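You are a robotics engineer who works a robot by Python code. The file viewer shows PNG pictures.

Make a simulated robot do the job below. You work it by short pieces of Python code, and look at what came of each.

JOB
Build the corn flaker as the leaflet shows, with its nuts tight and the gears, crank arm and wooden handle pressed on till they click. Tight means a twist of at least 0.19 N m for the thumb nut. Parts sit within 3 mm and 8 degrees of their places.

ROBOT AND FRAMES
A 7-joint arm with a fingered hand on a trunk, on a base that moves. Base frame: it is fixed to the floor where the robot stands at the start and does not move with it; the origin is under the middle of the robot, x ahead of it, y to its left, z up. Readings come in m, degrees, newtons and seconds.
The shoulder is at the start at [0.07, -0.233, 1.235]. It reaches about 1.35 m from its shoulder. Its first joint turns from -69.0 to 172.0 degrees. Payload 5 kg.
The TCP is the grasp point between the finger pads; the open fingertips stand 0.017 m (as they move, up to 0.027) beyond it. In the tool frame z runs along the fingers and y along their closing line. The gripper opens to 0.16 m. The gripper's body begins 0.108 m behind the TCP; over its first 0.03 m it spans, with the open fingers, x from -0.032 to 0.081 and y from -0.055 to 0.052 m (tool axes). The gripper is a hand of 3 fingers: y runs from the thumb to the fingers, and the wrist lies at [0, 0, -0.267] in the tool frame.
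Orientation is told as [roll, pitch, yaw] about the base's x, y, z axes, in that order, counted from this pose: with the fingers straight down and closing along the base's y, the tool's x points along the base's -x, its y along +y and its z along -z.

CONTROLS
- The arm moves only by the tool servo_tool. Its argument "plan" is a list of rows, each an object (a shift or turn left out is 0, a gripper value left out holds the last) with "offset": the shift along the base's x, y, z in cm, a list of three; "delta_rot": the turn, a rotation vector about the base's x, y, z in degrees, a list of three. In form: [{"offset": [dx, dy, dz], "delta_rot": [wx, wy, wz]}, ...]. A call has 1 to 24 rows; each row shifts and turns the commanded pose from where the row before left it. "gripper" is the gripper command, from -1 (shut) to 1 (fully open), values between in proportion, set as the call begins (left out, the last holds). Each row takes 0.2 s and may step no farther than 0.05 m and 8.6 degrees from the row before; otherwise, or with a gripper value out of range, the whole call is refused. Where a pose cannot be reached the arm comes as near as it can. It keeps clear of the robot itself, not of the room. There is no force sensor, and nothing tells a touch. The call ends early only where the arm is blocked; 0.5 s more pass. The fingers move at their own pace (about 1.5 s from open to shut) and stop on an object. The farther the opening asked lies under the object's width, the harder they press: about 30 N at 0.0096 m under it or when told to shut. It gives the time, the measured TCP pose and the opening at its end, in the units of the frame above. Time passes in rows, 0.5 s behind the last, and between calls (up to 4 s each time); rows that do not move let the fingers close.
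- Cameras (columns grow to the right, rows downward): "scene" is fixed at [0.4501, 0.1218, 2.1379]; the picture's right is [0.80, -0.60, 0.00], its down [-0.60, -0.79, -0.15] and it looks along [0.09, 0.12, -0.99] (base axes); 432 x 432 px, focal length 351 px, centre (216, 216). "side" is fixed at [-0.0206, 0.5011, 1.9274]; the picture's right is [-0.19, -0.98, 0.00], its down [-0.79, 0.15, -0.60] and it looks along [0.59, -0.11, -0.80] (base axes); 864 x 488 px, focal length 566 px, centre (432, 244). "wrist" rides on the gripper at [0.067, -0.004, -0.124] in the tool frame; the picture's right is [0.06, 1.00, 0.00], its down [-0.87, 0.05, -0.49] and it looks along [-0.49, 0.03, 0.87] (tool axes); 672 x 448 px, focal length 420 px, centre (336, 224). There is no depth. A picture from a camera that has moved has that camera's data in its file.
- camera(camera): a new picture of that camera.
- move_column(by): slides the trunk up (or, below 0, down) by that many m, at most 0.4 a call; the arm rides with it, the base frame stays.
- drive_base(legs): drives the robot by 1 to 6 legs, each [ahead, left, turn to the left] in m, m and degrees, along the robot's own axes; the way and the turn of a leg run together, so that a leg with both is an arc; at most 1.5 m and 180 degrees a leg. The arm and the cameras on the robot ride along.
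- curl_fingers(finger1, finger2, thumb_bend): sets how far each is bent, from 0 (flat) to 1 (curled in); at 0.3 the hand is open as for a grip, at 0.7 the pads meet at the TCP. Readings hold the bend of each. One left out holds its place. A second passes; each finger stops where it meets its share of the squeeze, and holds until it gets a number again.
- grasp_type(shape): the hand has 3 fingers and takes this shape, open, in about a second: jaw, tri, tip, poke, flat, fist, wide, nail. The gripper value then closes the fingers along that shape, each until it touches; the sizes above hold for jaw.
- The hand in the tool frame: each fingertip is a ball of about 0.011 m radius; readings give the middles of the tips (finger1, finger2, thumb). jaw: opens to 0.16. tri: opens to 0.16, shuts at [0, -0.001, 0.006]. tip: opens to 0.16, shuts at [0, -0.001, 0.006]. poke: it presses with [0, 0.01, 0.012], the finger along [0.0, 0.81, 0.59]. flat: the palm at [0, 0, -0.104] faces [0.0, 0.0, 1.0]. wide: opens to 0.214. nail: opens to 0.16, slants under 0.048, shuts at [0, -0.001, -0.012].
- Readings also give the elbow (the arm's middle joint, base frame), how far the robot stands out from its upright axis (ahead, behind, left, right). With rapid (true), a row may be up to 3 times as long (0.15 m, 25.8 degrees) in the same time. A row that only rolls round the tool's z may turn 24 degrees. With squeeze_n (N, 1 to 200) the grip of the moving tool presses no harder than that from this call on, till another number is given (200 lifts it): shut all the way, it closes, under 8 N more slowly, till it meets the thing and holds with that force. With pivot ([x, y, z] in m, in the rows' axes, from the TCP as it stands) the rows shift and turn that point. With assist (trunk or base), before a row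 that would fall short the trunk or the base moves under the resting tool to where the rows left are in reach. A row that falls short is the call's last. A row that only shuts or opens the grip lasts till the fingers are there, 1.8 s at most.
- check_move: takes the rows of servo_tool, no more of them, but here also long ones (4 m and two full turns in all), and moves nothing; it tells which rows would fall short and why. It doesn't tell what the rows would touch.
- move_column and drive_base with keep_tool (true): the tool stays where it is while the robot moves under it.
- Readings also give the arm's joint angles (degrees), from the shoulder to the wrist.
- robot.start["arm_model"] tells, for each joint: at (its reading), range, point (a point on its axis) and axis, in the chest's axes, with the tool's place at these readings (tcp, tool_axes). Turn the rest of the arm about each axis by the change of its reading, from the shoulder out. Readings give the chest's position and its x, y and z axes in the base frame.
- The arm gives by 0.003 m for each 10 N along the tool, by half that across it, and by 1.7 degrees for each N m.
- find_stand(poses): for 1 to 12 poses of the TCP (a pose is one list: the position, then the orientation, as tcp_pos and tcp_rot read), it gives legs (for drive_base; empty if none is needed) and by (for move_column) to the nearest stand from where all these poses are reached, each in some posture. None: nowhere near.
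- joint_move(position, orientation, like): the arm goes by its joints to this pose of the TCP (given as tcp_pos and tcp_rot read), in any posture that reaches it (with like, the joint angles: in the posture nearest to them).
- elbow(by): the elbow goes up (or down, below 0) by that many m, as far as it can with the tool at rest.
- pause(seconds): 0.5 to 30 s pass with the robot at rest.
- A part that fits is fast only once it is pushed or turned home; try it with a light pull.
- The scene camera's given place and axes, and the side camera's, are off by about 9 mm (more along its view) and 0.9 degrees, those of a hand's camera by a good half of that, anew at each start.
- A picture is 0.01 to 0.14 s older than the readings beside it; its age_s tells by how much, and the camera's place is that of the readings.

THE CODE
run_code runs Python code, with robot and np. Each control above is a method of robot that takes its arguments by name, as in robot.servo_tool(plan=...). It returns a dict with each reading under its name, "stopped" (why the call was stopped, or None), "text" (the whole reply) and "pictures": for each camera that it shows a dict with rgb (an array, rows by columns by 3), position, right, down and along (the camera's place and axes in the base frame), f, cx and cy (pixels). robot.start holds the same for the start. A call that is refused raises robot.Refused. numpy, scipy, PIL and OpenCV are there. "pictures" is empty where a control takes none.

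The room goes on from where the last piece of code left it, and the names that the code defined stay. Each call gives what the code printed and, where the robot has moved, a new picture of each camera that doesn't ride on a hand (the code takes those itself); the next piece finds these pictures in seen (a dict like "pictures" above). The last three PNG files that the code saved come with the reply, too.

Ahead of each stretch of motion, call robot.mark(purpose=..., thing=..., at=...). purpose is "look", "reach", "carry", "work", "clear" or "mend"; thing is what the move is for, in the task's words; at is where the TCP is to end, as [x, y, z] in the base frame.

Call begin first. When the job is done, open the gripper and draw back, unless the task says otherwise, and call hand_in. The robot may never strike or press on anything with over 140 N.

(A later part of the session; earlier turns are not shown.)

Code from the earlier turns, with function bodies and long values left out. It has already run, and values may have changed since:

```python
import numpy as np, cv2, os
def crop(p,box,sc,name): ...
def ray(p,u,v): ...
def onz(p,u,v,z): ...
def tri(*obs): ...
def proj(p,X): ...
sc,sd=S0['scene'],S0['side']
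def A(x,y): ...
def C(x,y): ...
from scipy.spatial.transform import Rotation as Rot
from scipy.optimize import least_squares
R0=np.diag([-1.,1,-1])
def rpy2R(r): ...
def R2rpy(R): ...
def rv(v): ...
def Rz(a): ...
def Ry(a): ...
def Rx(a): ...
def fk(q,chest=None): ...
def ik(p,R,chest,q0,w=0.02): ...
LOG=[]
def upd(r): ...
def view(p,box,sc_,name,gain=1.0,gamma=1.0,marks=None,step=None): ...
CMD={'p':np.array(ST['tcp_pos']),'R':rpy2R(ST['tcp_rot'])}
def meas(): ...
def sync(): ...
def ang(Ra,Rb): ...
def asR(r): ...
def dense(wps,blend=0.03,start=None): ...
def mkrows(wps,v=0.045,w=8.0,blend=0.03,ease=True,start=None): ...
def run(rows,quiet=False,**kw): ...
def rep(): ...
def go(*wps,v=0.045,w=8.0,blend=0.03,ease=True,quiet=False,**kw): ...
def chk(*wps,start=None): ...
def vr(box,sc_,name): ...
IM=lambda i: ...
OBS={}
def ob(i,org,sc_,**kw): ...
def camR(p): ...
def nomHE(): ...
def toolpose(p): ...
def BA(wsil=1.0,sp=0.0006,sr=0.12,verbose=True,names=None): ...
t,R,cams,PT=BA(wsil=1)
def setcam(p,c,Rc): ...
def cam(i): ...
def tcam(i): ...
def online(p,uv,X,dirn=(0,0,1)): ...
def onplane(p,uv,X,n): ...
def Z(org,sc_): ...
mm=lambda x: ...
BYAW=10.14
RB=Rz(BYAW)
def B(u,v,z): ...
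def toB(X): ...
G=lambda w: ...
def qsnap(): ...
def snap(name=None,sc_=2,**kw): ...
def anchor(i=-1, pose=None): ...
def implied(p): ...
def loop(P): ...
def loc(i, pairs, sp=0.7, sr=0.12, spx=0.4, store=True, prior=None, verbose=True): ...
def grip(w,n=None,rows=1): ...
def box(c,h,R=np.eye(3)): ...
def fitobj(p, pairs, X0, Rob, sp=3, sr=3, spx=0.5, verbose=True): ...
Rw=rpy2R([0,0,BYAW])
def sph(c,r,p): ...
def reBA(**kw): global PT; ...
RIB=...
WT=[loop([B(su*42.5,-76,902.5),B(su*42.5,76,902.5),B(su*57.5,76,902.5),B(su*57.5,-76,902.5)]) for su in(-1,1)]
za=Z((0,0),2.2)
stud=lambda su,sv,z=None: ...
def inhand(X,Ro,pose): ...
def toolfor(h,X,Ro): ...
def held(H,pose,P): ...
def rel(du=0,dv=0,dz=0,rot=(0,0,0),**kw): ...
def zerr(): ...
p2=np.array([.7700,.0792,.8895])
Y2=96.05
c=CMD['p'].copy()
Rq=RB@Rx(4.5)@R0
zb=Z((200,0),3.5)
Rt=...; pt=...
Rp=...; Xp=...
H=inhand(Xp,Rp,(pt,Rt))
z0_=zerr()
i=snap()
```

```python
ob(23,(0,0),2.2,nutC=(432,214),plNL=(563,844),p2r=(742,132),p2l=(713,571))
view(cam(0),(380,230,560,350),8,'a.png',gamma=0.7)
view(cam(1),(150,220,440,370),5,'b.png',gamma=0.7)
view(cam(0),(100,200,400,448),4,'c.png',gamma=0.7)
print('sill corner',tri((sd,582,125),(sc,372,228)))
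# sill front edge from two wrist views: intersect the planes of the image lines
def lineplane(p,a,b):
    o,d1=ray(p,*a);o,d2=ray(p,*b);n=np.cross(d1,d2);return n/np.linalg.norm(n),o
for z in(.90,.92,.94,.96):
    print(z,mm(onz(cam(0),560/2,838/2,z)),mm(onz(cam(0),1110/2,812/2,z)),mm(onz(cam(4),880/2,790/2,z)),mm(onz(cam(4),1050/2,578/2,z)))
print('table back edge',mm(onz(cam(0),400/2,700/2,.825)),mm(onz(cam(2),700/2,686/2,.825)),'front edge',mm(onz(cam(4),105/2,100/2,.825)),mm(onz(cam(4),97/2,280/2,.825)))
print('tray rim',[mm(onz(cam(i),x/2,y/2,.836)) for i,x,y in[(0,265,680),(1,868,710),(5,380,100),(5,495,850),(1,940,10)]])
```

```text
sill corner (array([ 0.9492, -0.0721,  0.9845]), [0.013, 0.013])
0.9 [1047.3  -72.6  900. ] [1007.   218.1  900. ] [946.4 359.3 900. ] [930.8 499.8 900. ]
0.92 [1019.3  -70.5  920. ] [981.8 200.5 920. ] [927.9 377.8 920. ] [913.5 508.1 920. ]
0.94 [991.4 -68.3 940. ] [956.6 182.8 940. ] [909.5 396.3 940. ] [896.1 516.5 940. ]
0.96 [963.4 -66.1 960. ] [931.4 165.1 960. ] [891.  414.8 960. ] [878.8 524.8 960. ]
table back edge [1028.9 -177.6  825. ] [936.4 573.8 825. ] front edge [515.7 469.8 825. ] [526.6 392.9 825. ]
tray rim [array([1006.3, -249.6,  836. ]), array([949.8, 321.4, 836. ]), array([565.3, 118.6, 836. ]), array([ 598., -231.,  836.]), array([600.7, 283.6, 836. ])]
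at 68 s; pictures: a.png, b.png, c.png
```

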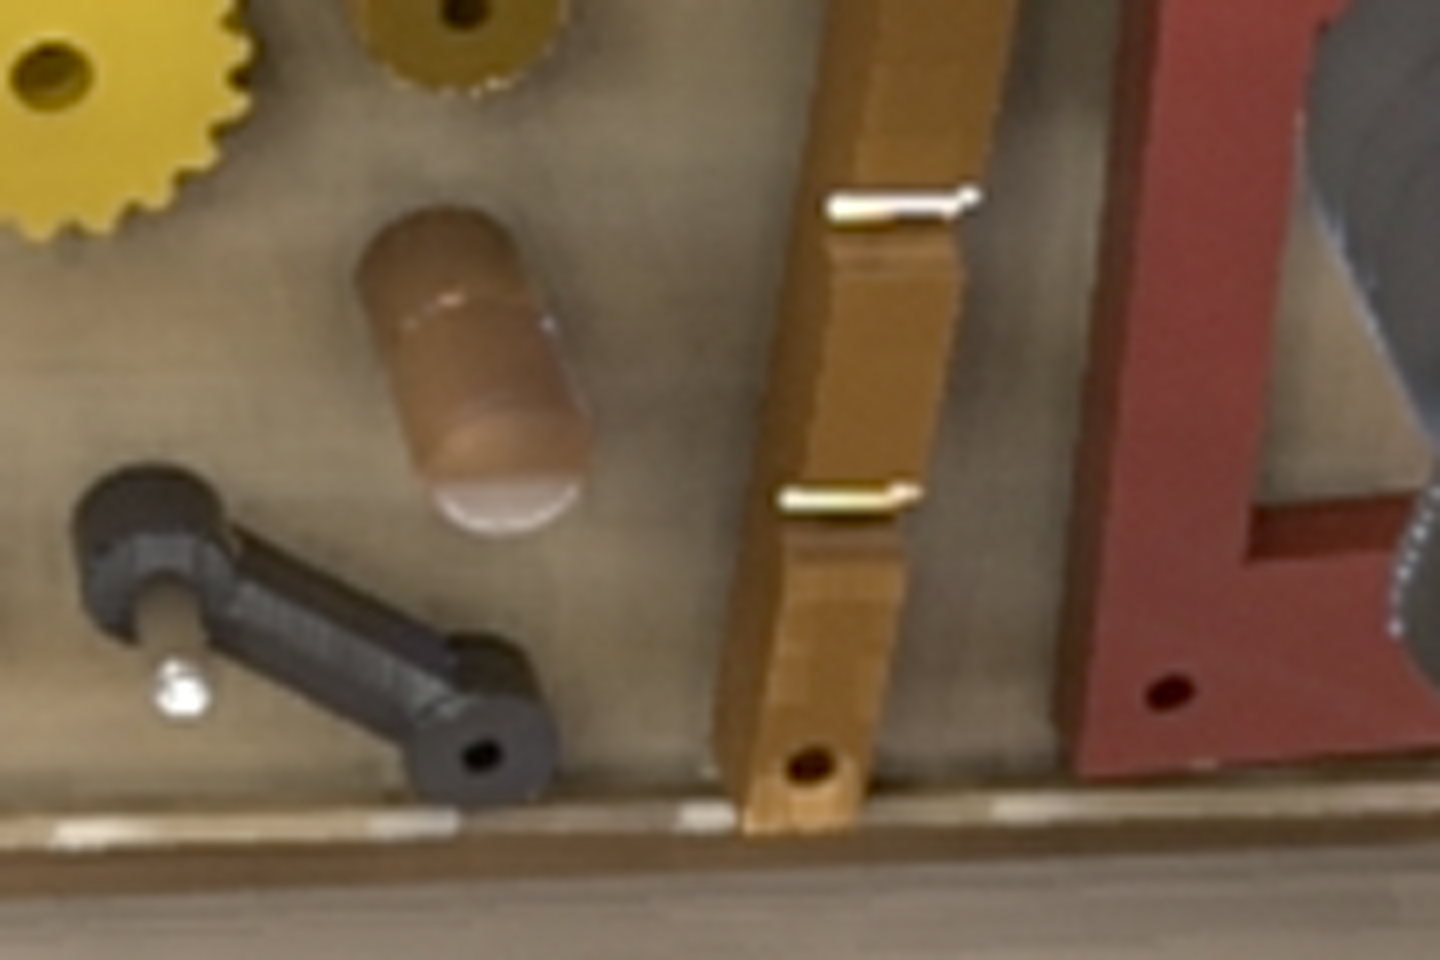

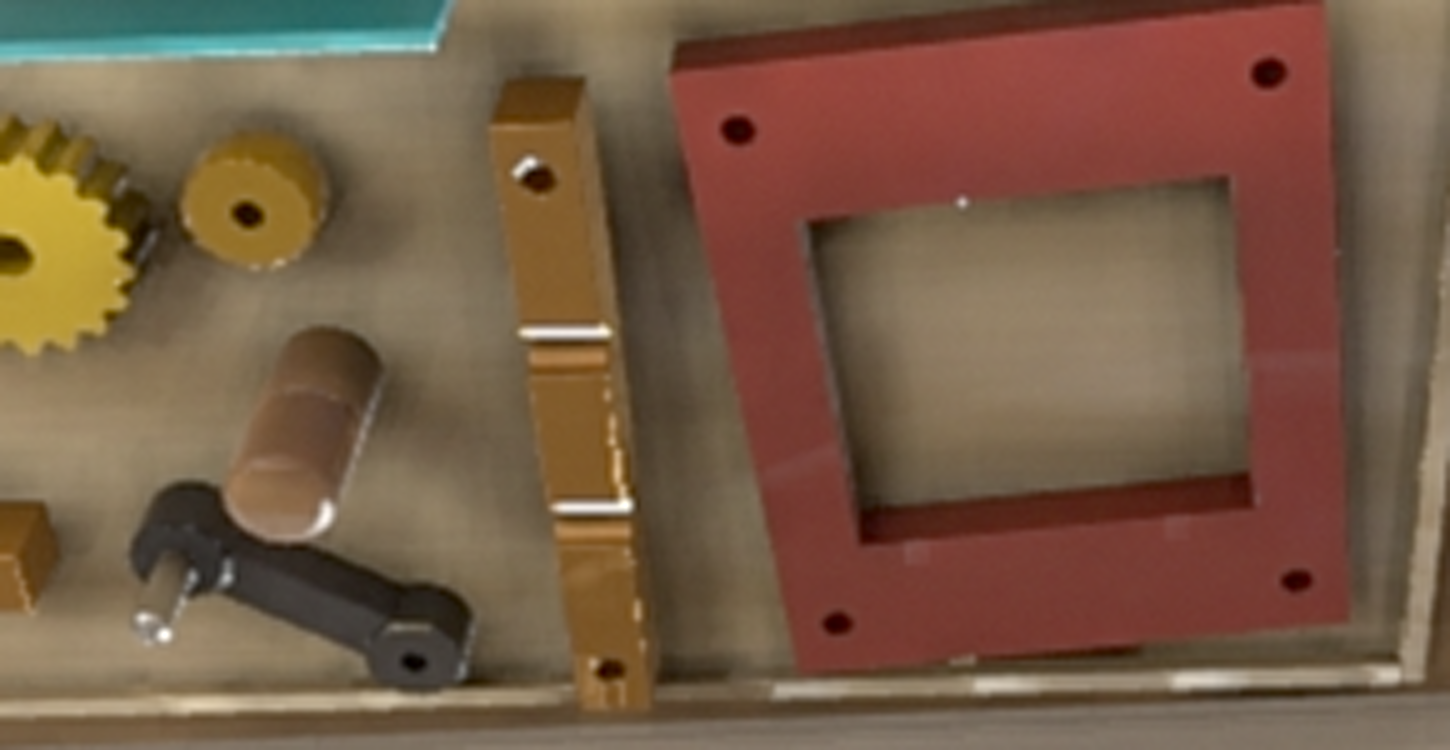

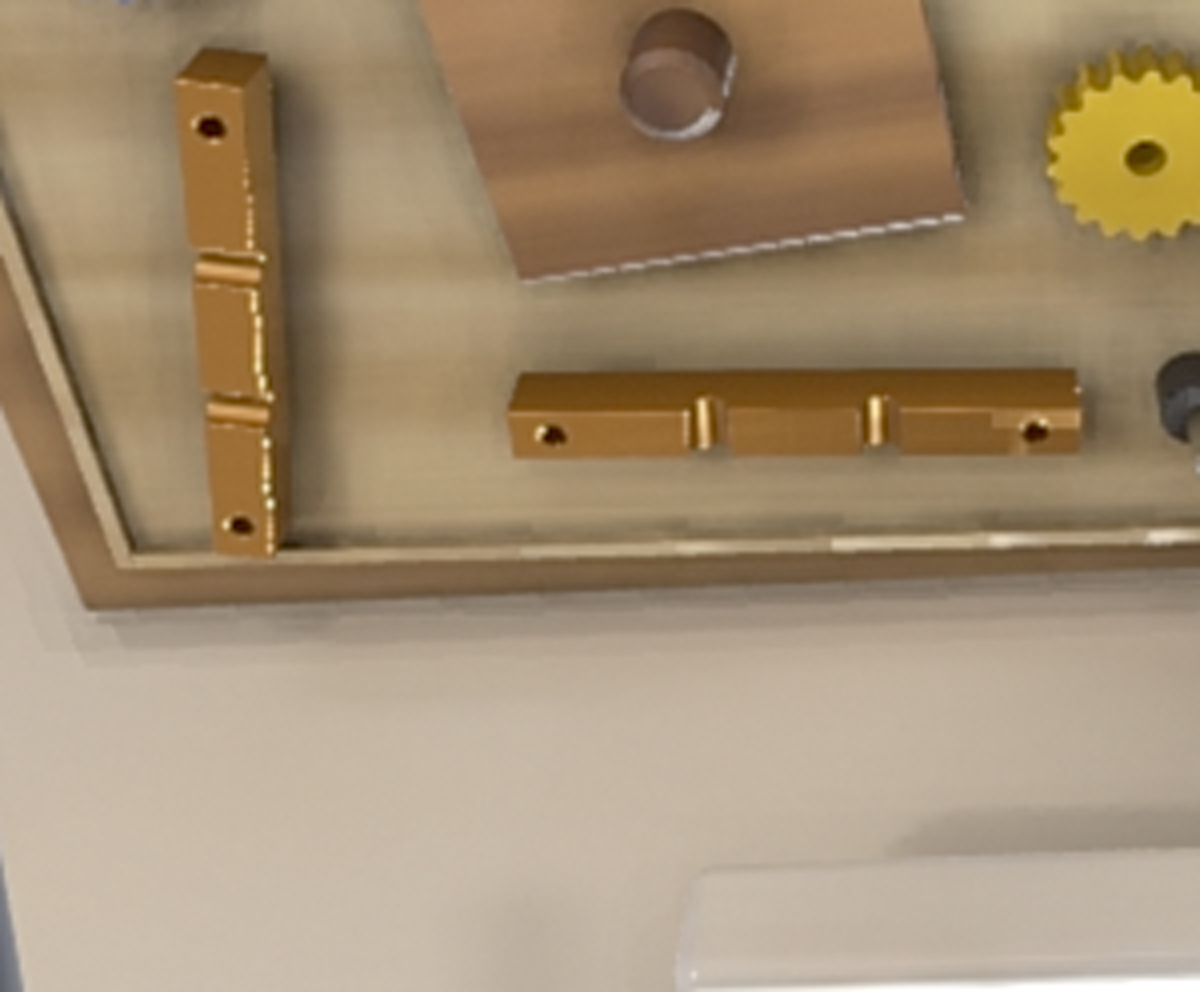

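```python
def fixcam(p,pairs):
    Rc=camR(p);X=np.array([a for a,b in pairs]);uv=np.array([b for a,b in pairs])
    def f(x,raw=False):
        q=setcam(p,p['position']+x[:3]/1000,rv(x[3:])@Rc);e=proj(q,X)-uv
        return e if raw else np.r_[e.ravel()/0.4,x[:3]/12,x[3:]/0.9]
    x=least_squares(f,np.zeros(6),loss='soft_l1').x;print(np.round(x,2),np.round(f(x,True),1).tolist())
    return p['position']+x[:3]/1000,rv(x[3:])@Rc
a=lambda x,y:A(x,y)[1:];c_=lambda x,y:C(x,y)[1:]
s8=Z((290,180),8)
SIDE=fixcam(sd,[(PT['yellow'],a(570,330)),(PT['blue'],a(962,334)),(PT['nutD'],a(864,608)),(PT['nutA'],a(885,506)),(PT['plNL'],a(221,458)),(PT['plFR'],a(282,267)),(PT['plFL'],a(140,312)),(PT['plNR'],a(370,409)),(PT['barR_n'],a(903,271)),(PT['barR_f'],a(840,132)),(PT['stFL'],s8(372,547)),(PT['stFR'],s8(833,412)),(PT['stBL'],s8(273,267)),(PT['stBR'],s8(718,145)),(PT['bdFR'],s8(1040,728)),(PT['bdBL'],s8(165,512))])
SCENE=fixcam(sc,[(PT['yellow'],c_(577,564)),(PT['blue'],c_(704,814)),(PT['nutD'],c_(441,806)),(PT['nutA'],c_(528,800)),(PT['plNL'],c_(370,396)),(PT['plFR'],c_(540,369)),(PT['plFL'],c_(460,297)),(PT['plNR'],c_(451,468)),(PT['barR_n'],c_(740,761)),(PT['barR_f'],c_(855,685)),(PT['stFL'],c_(104,143)),(PT['stFR'],c_(209,246)),(PT['stBL'],c_(184,66)),(PT['stBR'],c_(291,160))])
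side=lambda p=None: setcam(p or seen['side'],*SIDE)
scene=lambda p=None: setcam(p or seen['scene'],*SCENE)
WN=Rz(7.0)[:,0];W0=np.array([1.0289,-.1776,0])@WN
def line2(p,uv):
    o,d=ray(p,*uv);return np.array([o@WN-W0,o[2]]),np.array([d@WN,d[2]])
def meet(L):
    A_=np.zeros((2,2));b=np.zeros(2)
    for o,d in L:
        d=d/np.linalg.norm(d);M=np.eye(2)-np.outer(d,d);A_+=M;b+=M@o
    return mm(np.linalg.solve(A_,b))
view(side(sd),(440,60,640,200),6,'a.png',gamma=0.8)
view(scene(sc),(280,130,420,260),7,'b.png',gamma=0.8)
for n,p,uv in[('0 bot',cam(0),(400,413)),('0 top',cam(0),(400,441)),('1 bot',cam(1),(400,430)),('2',cam(2),(300,405)),('4 a',cam(4),(440,395)),('4 b',cam(4),(500,375))]:
    o,d=line2(p,uv);print(n,[(z,round(1000*(o[0]+d[0]*(z-o[1])/d[1]),1)) for z in(.94,.96,.98,1.0)])
```

```text
[ 1.29  1.19 -0.02 -0.   -0.15 -0.17] [[-0.1, 0.3], [0.5, -0.1], [-0.4, -0.1], [0.0, -0.3], [0.2, -0.0], [0.0, 0.1], [0.0, -0.2], [-0.1, 0.2], [-0.2, 0.1], [0.2, 0.0], [-0.1, 0.1], [0.2, -0.3], [-0.1, 0.6], [0.2, 0.1], [0.1, -0.3], [-0.5, -0.1]]
[30.8  -0.43 -3.59  0.31  0.29  0.65] [[0.1, 0.1], [-0.0, 0.2], [0.1, 0.1], [0.4, -0.0], [0.2, 0.1], [-0.1, -0.1], [-0.1, 0.6], [-0.1, -0.2], [-0.3, -0.1], [-0.1, -0.0], [0.0, 0.3], [0.6, -1.2], [-0.1, -0.4], [-0.2, 0.1]]
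0 bot [(0.94, np.float64(-26.1)), (0.96, np.float64(-53.4)), (0.98, np.float64(-80.8)), (1.0, np.float64(-108.1))]
0 top [(0.94, np.float64(15.9)), (0.96, np.float64(-14.8)), (0.98, np.float64(-45.4)), (1.0, np.float64(-76.0))]
1 bot [(0.94, np.float64(-38.0)), (0.96, np.float64(-67.4)), (0.98, np.float64(-96.8)), (1.0, np.float64(-126.2))]
2 [(0.94, np.float64(-37.5)), (0.96, np.float64(-63.7)), (0.98, np.float64(-89.9)), (1.0, np.float64(-116.2))]
4 a [(0.94, np.float64(-48.6)), (0.96, np.float64(-64.7)), (0.98, np.float64(-80.7)), (1.0, np.float64(-96.8))]
4 b [(0.94, np.float64(-15.5)), (0.96, np.float64(-34.4)), (0.98, np.float64(-53.3)), (1.0, np.float64(-72.1))]
at 68 s; pictures: a.png, b.png
```

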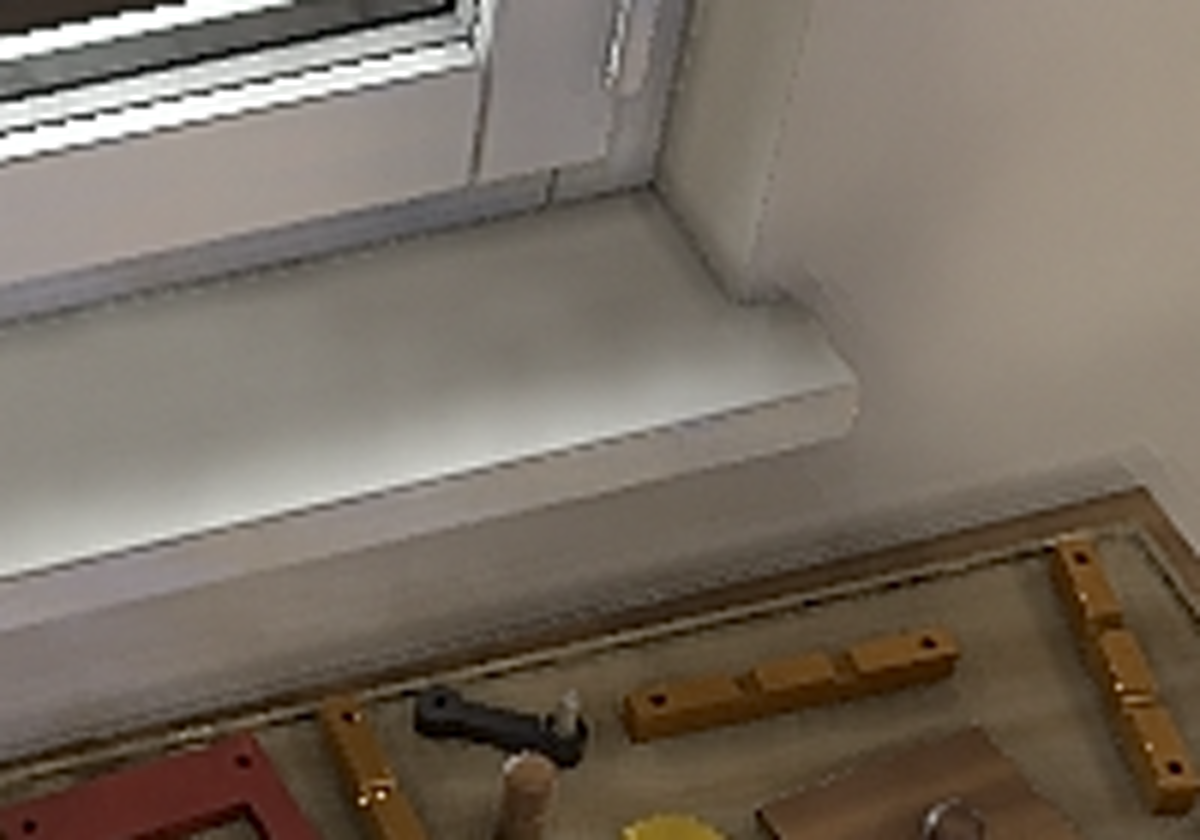

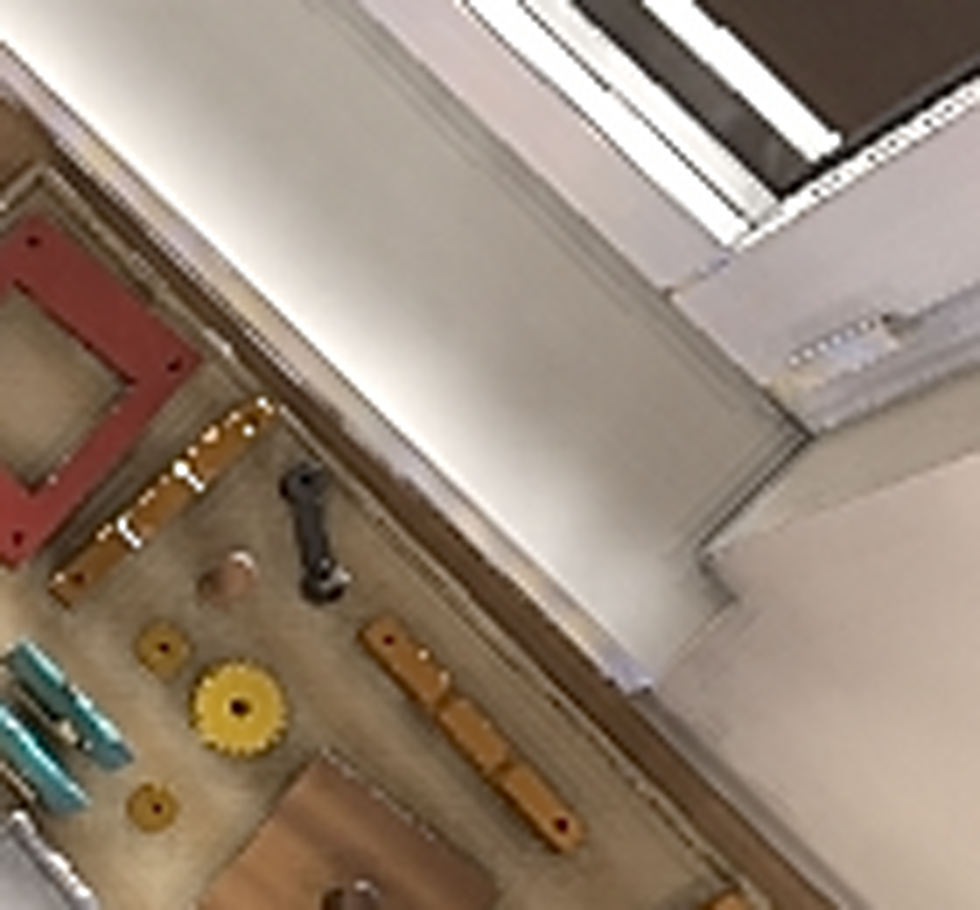

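```python
s6=Z((440,60),6);c7=Z((280,130),7)
top=[line2(side(sd),s6(400,484)),line2(scene(sc),c7(330,350)),line2(cam(0),(400,441)),line2(cam(4),(500,405))]
print('top',meet(top[:3]),meet(top[:2]),meet(top[1:3]))
bot=[line2(side(sd),s6(400,535)),line2(scene(sc),c7(315,372)),line2(cam(0),(400,413))]
print('bot',meet(bot),meet(bot[:2]),meet(bot[1:]))
print('corner',tri((side(sd),*s6(857,380)),(scene(sc),*c7(655,688)),(cam(0),100+680/4,200+985/4)))
print('wall corner',tri((side(sd),*s6(742,303)),(scene(sc),*c7(703,565))))
ob(0,(380,230),8,hTop=(505,485),crPin=(182,692),crH=(483,755),crBoss=(162,588))
ob(1,(150,220),5,hTop=(277,500),crPin=(152,626),crH=(413,662),crBoss=(178,556),plC1=(671,72),plC2=(800,673),plC3=(1350,622),plI1=(808,221),plI2=(1231,175),plI3=(1254,506),plI4=(861,545))
for n in('hTop','crPin','crH','crBoss'): 
    PT[n],e=tri(*[(cam(i),*uv) for i,uv in OBS[n].items()]);print(n,mm(PT[n]),e,round((PT[n]@WN-W0)*1000))
for n in('plC1','plC2','plC3','plI1','plI2','plI3','plI4'): PT[n]=onz(cam(1),*OBS[n][1],.842);print(n,mm(PT[n]))
PT['barB_r']=onz(cam(0),100+551/4,200+434/4,.8467);PT['barB_l']=onz(cam(0),100+1034/4,200+431/4,.8467);print(mm(PT['barB_r']),mm(PT['barB_l']),(PT['barB_r']@WN-W0),(PT['barB_l']@WN-W0))
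print('base back bar d',B(50,0,0)@WN-W0,B(50,-64,0)@WN-W0,B(50,64,0)@WN-W0)
print('barF',mm(onz(side(sd),*a(430,721),.847)),mm(onz(side(sd),*a(643,664),.847)))
```

```text
top [-34.9 973. ] [-34.5 972.3] [-34.8 973.1]
bot [-38.4 948.4] [-37.2 945.9] [-38.4 949. ]
corner (array([ 0.9717, -0.0729,  0.98  ]), [0.0012, 0.0018, 0.0009])
wall corner (array([ 1.0281, -0.0425,  0.9794]), [0.001, 0.001])
hTop [883.2  80.3 870.8] [0.0014, 0.0014] -113
crPin [926.7  48.8 861.9] [0.0008, 0.0008] -74
crH [951.7  96.9 844.1] [0.0002, 0.0002] -43
crBoss [925.2  48.6 843.3] [0.0008, 0.0008] -75
plC1 [798.2 152.1 842. ]
plC2 [951.7 181.6 842. ]
plC3 [928.6 300.8 842. ]
plI1 [830.1 178.7 842. ]
plI2 [814.2 258.8 842. ]
plI3 [896.7 275.1 842. ]
plI4 [913.  193.2 842. ]
[ 941.7 -124.   846.7] [932.1   4.4 846.7] -0.08005581008798857 -0.07390722670896832
base back bar d -0.1211348493777874 -0.11762919114716752 -0.12464050760840695
barF [585.2 192.  847. ] [598.3  63.5 847. ]
at 68 s; pictures: none, as the robot has not moved
```

```python
anchor(27)
robot.mark(purpose='clear',thing='side panel',at=B(0,-90,990).tolist())
grip(.022)
def barframe(a,b,z=.847):
    c=(a+b)/2;c[2]=z;d=b-a;return c,np.degrees(np.arctan2(d[1],d[0]))
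cM,yM=barframe(PT['barM_n'],PT['barM_f']);print(cM,yM)
gM=cM+Rz(yM)@[.027,0,0];gM[2]=.8478;RgM=Rz(yM)@Ry(-2.5)@R0
go((B(0,-68,945),Rw),(B(0,-100,975),Rw),quiet=True,ease=False)
robot.mark(purpose='reach',thing='bearing bar',at=gM.tolist())
go((gM+[-.03,.06,.11],RgM),(gM+[-.003,0,.05],RgM),(gM+[-.001,0,.03],RgM))
i=snap()
KEY=lambda *ks:[PT[k] for k in ks]
view(cam(i),(0,0,672,448),2.2,'a.png',marks=KEY('barM_n','barM_f','crH','crPin','hTop','plFR','plC2','plI4','nutC'))
```

```text
t 69.6 tcp [0.7854 0.4455 0.8965] [3.0, 0.3, 10.3] err mm [ 1.6 -0.6 -0.7] deg [0.05 0.09 0.  ] w 0.0222 q [109.1, 9.1, -116.1, 90.9, -64.0, 19.4, 71.9]
tips [[15.1, 21.2, 5.6], [-14.9, 20.8, 6.0], [0.3, -22.3, 5.2]] [0.65, 0.65, 0.65]
[0.8836 0.134  0.847 ] 5.695130557358612
t 74.0 tcp [0.9084 0.1388 0.8758] [-0.2, -2.5, 5.4] err mm [-1.   2.1 -2. ] deg [-0.2  -0.02 -0.3 ] w 0.0223 q [109.1, 26.7, -124.9, 82.8, -64.7, 17.6, 50.1]
snap 28 pose [909.1 138.6 876. ] [-0.21 -2.44  5.47] vs cmd [-0.3  1.9 -1.8] [-0.21  0.04 -0.24]
at 74 s; pictures: scene, side, a.png
```

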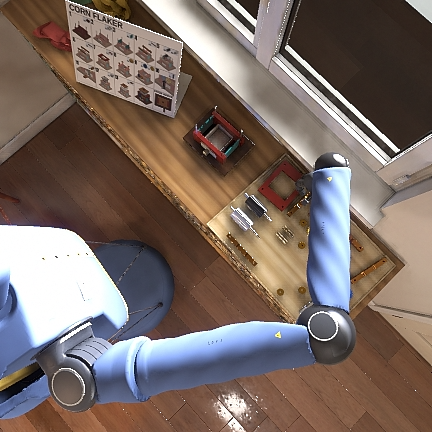

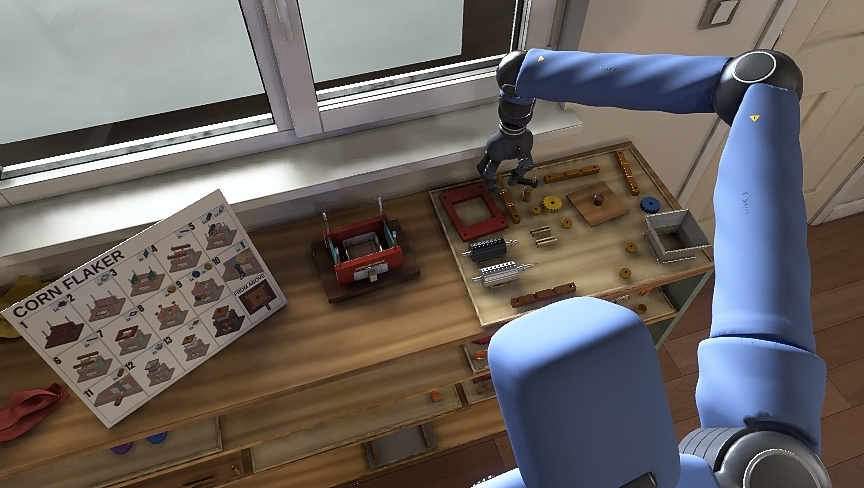

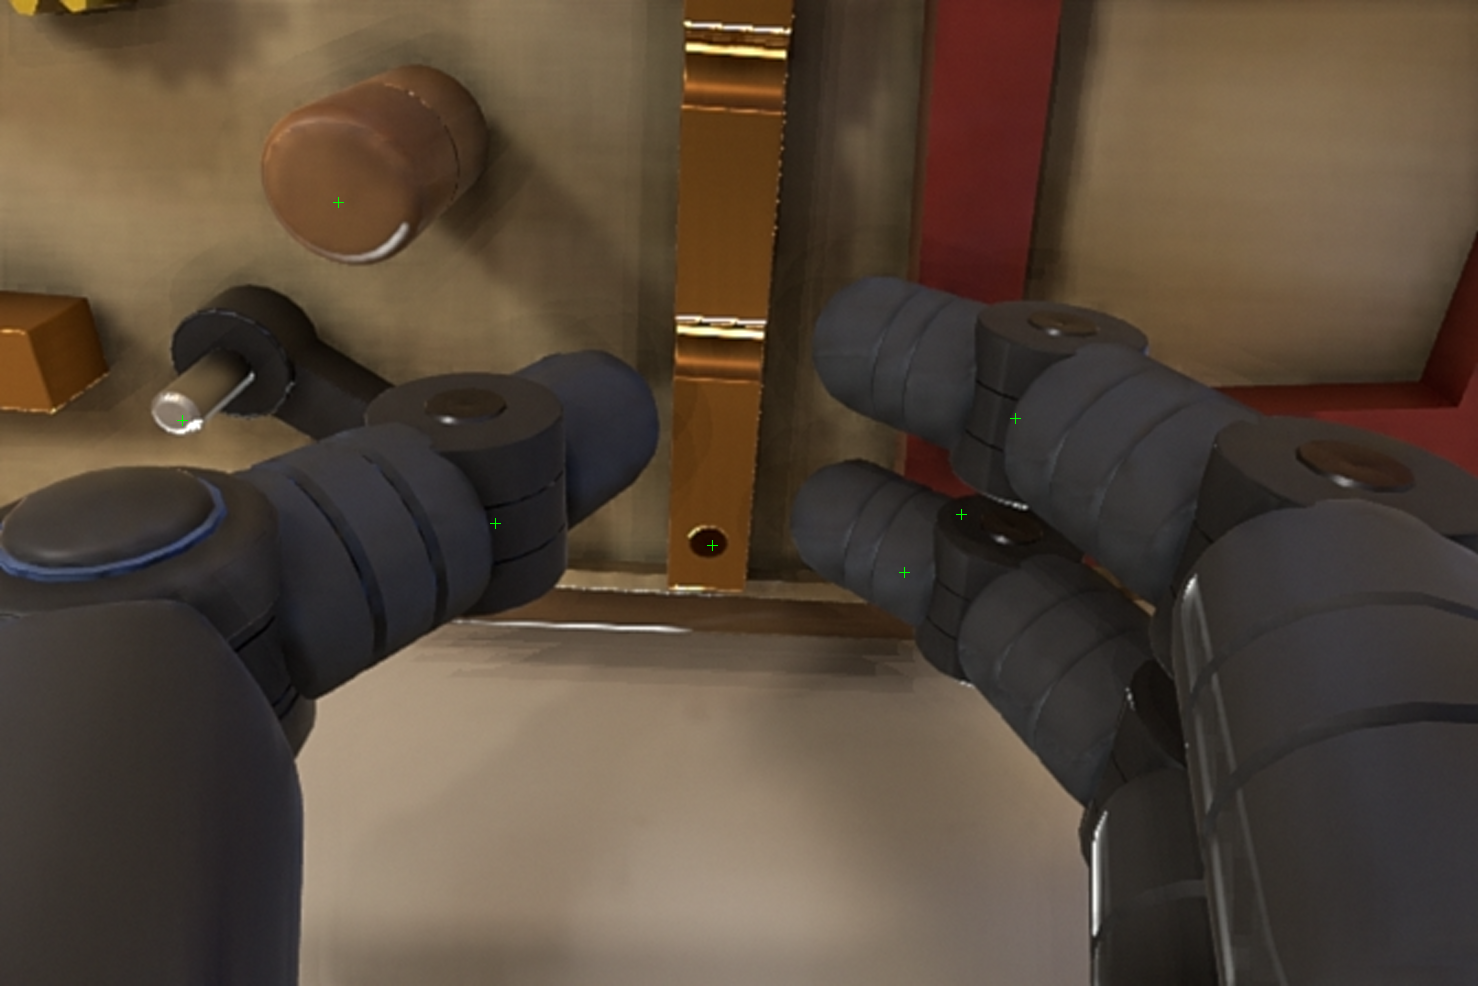

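```python
pt,Rt=loc(28,[(PT['barM_f'],za(708,542)),(PT['plI3'],za(1457,405))])
for xy in [(685,22),(790,28),(681,107),(783,112),(676,317),(766,321),(674,378),(761,381),(668,589),(745,592),(689,542),(727,542)]:
    print(mm((onz(cam(28),*za(*xy),.847)-cM)@Rz(yM))[:2],end=' ')
ob(28,(0,0),2.2,hTop=(338,187),crPin=(175,412),barM_f=(708,542),crBoss=(232,362))
anchor(pose=(pt,Rt))
go((gM,RgM),v=0.015)
i=qsnap()['i'];pz=toolpose(LOG[i]);print(mm((pz[0]-gM)@Rz(yM)))
grip(0,25)
i=snap('a.png',2.2)
```

```text
loc 28 corr [-0.16  0.79  0.99 -0.01 -0.02  0.15] res [[0.0, 0.3], [0.1, -0.2]]
[-28.4  -7.6] [-28.6   7.9] [-16.7  -7.8] [-17.    7.9] [17.4 -7.7] [17.1  7.9] [29.  -7.7] [28.5  7.9] [76.9 -7.8] [76.6  8.2] [64.7 -3.8] [64.2  3.8] t 74.9 tcp [0.9098 0.1372 0.8479] [-0.2, -2.5, 5.4] err mm [-0.6  0.5  0.1] deg [-0.2  -0.02 -0.3 ] w 0.0223 q [107.0, 26.8, -124.9, 82.0, -63.6, 16.3, 49.8]
[-0.6 -0.2  0.2]
t 76.1 tcp [0.9112 0.1363 0.848 ] [-0.2, -2.5, 5.4] err mm [ 0.8 -0.4  0.2] deg [-0.2  -0.02 -0.3 ] w 0.0117 q [106.9, 26.8, -124.9, 82.0, -63.5, 16.3, 49.8]
tips [[15.1, 16.9, 6.5], [-14.7, 16.0, 5.6], [-1.0, -16.3, 4.3]] [0.68, 0.68, 0.67]
snap 30 pose [910.7 135.9 847.6] [-0.18 -2.45  5.43] vs cmd [ 0.2 -0.8 -0.2] [-0.18  0.03 -0.27]
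at 76 s; pictures: scene, side, a.png
```

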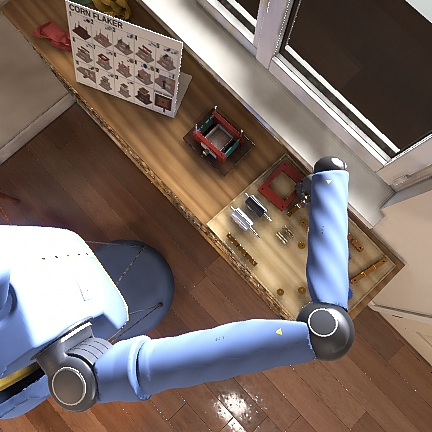

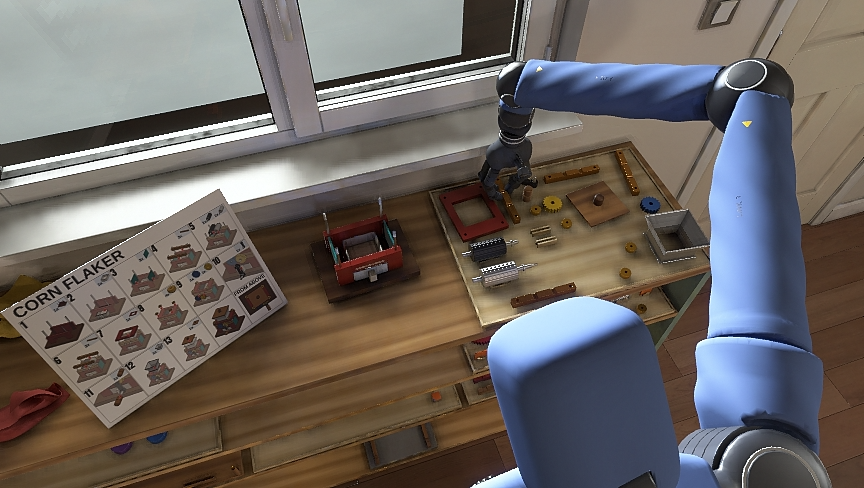

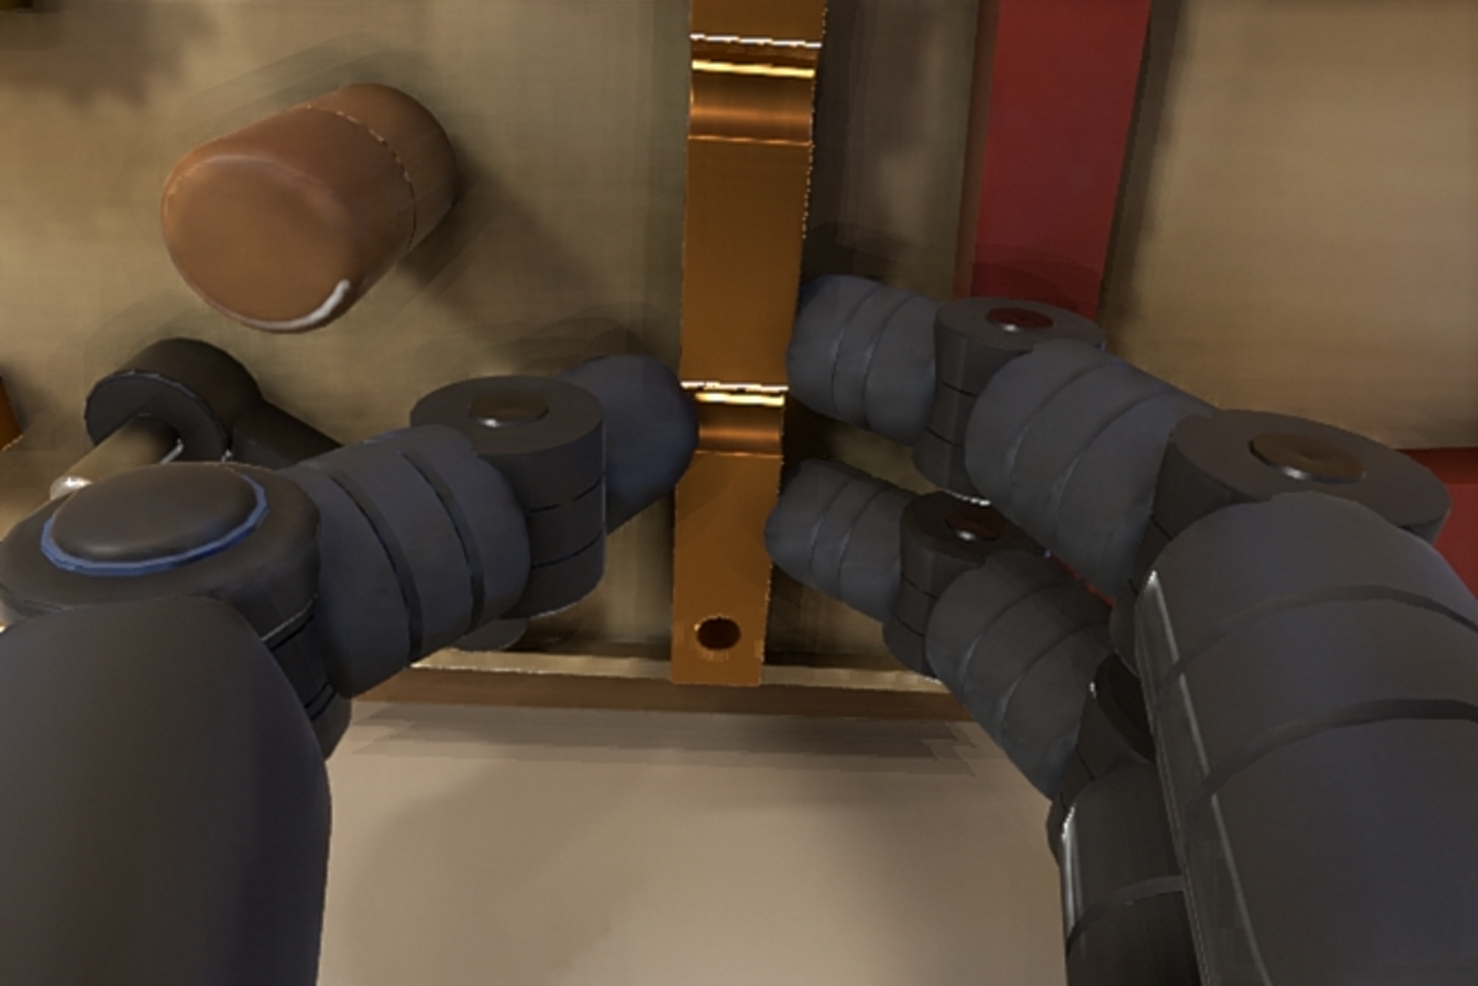

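```python
pt,Rt=toolpose(LOG[30])
H=inhand(cM,Rz(yM),(pt,Rt));print(mm(H[0]))
c=CMD['p'].copy();RBAR=Rz(BYAW+90)
tg=toolfor(H,B(50.1,0,993),RBAR)
robot.mark(purpose='carry',thing='bearing bar',at=toolfor(H,B(50.1,0,919.5),RBAR)[0].tolist())
go((c+[0,0,.016],CMD['R']),v=0.008,quiet=True,ease=False)
go((c+[0,0,.06],CMD['R']),(c+[-.07,.02,.085],Rz(8)@CMD['R']),(c+[-.085,.15,.17],Rz(50)@CMD['R']),(tg[0]+[0,0,.025],tg[1]),tg,blend=0.02)
i=snap()
def circ(c,r,R=np.eye(3),n=32):
    th=np.linspace(0,2*np.pi,n+1);return np.array(c)+np.stack([r*np.cos(th),r*np.sin(th),0*th],1)@R.T
BAR=[box([0,0,-.0085],[.0767,.00785,.0085]),circ([.0644,0,0],.0038),circ([-.0644,0,0],.0038)]+[np.array([[x,-.00785,0],[x,.00785,0]]) for x in(-.0286,-.017,.017,.0286)]
view(cam(i),(0,0,672,448),2.2,'a.png',marks=WT+[stud(a_,b_) for a_ in(-1,1) for b_ in(-1,1)])
view(cam(i),(200,0,480,360),3.5,'b.png',gamma=0.8,marks=[held(H,toolpose(LOG[i]),P) for P in BAR])
```

```text
[27.2  0.7 -0.5]
t 80.8 tcp [0.8183 0.5468 0.9942] [0.2, -2.8, 99.5] err mm [0.9 0.1 0.6] deg [ 0.28  0.43 -0.36] w 0.0116 q [118.8, -3.3, -122.5, 78.9, -58.2, 35.2, -14.9]
snap 31 pose [818.6 546.2 993.3] [ 0.17 -2.8  99.56] vs cmd [ 1.2 -0.6 -0.3] [ 0.29  0.4  -0.29]
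at 81 s; pictures: scene, side, a.png, b.png
```

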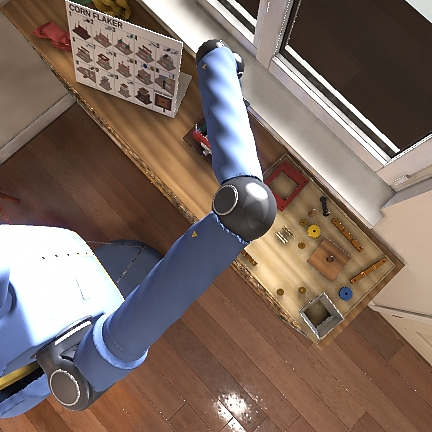

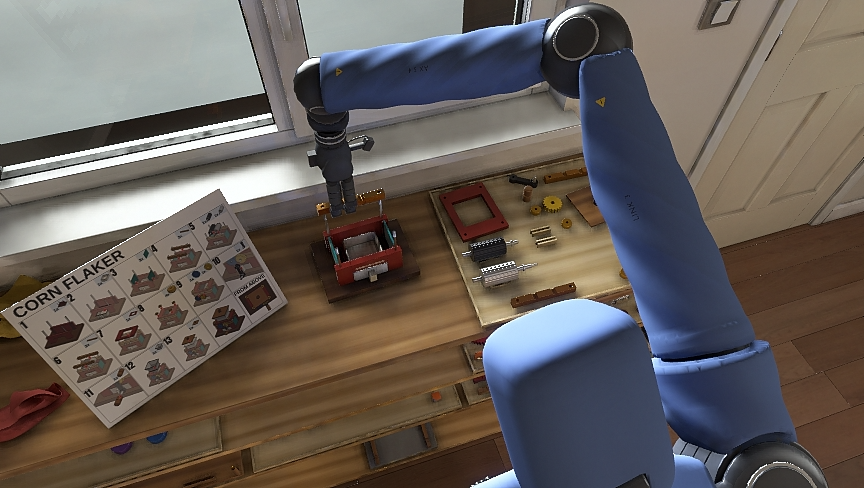

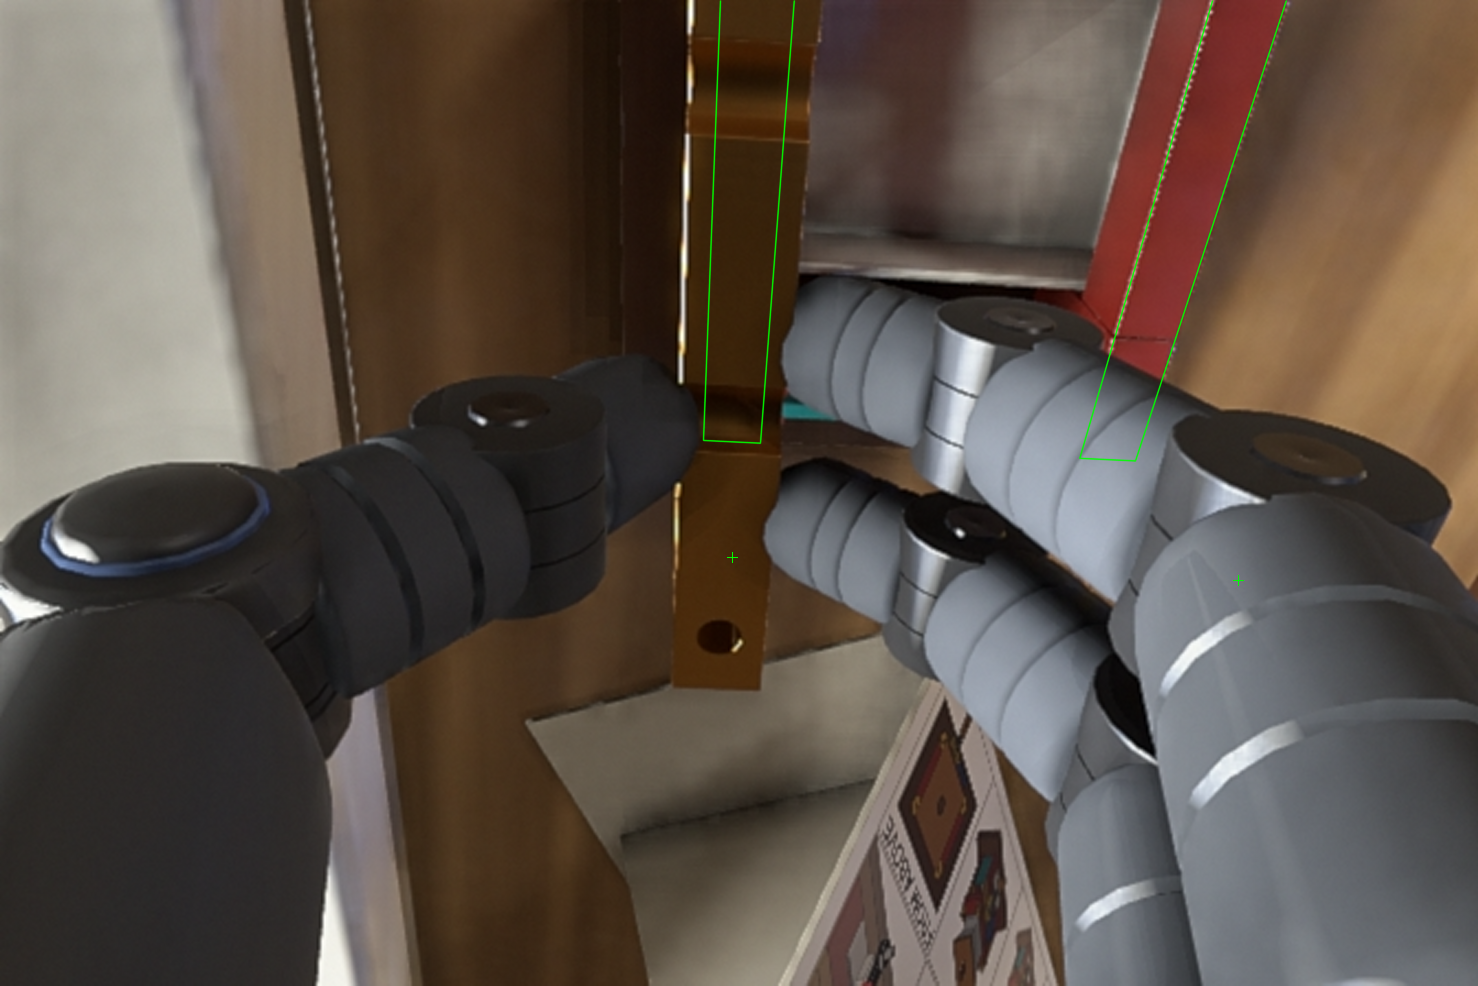

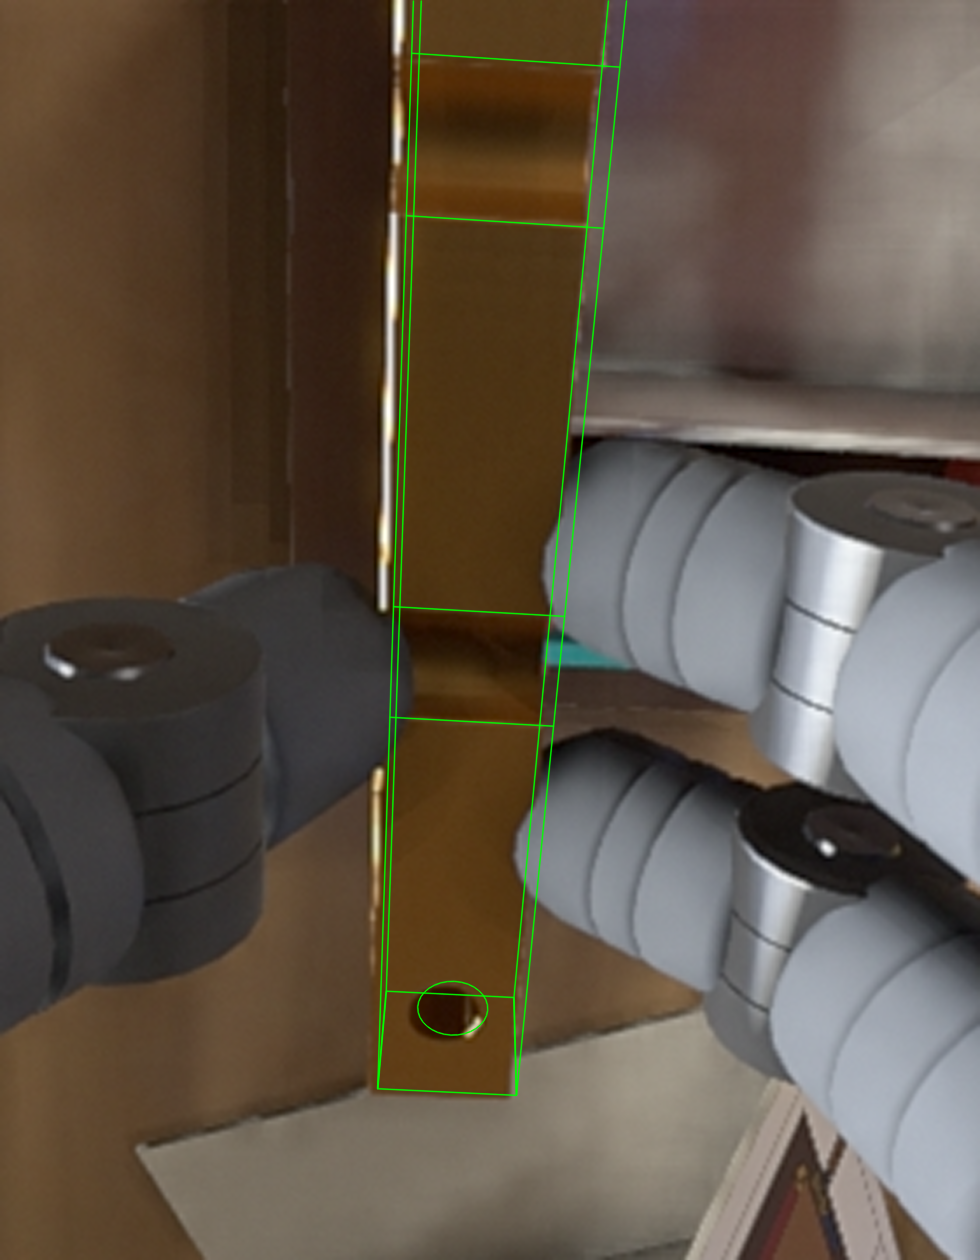

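```python
view(cam(31),(470,0,610,190),6,'a.png',gamma=0.8)
view(side(),(305,175,405,255),14,'b.png',gamma=0.7,marks=[stud(1,1),stud(1,-1),stud(-1,1),stud(-1,-1)])
view(cam(31),(290,0,400,330),4,'c.png',gamma=0.55)
```

```text
at 81 s; pictures: a.png, b.png, c.png
```

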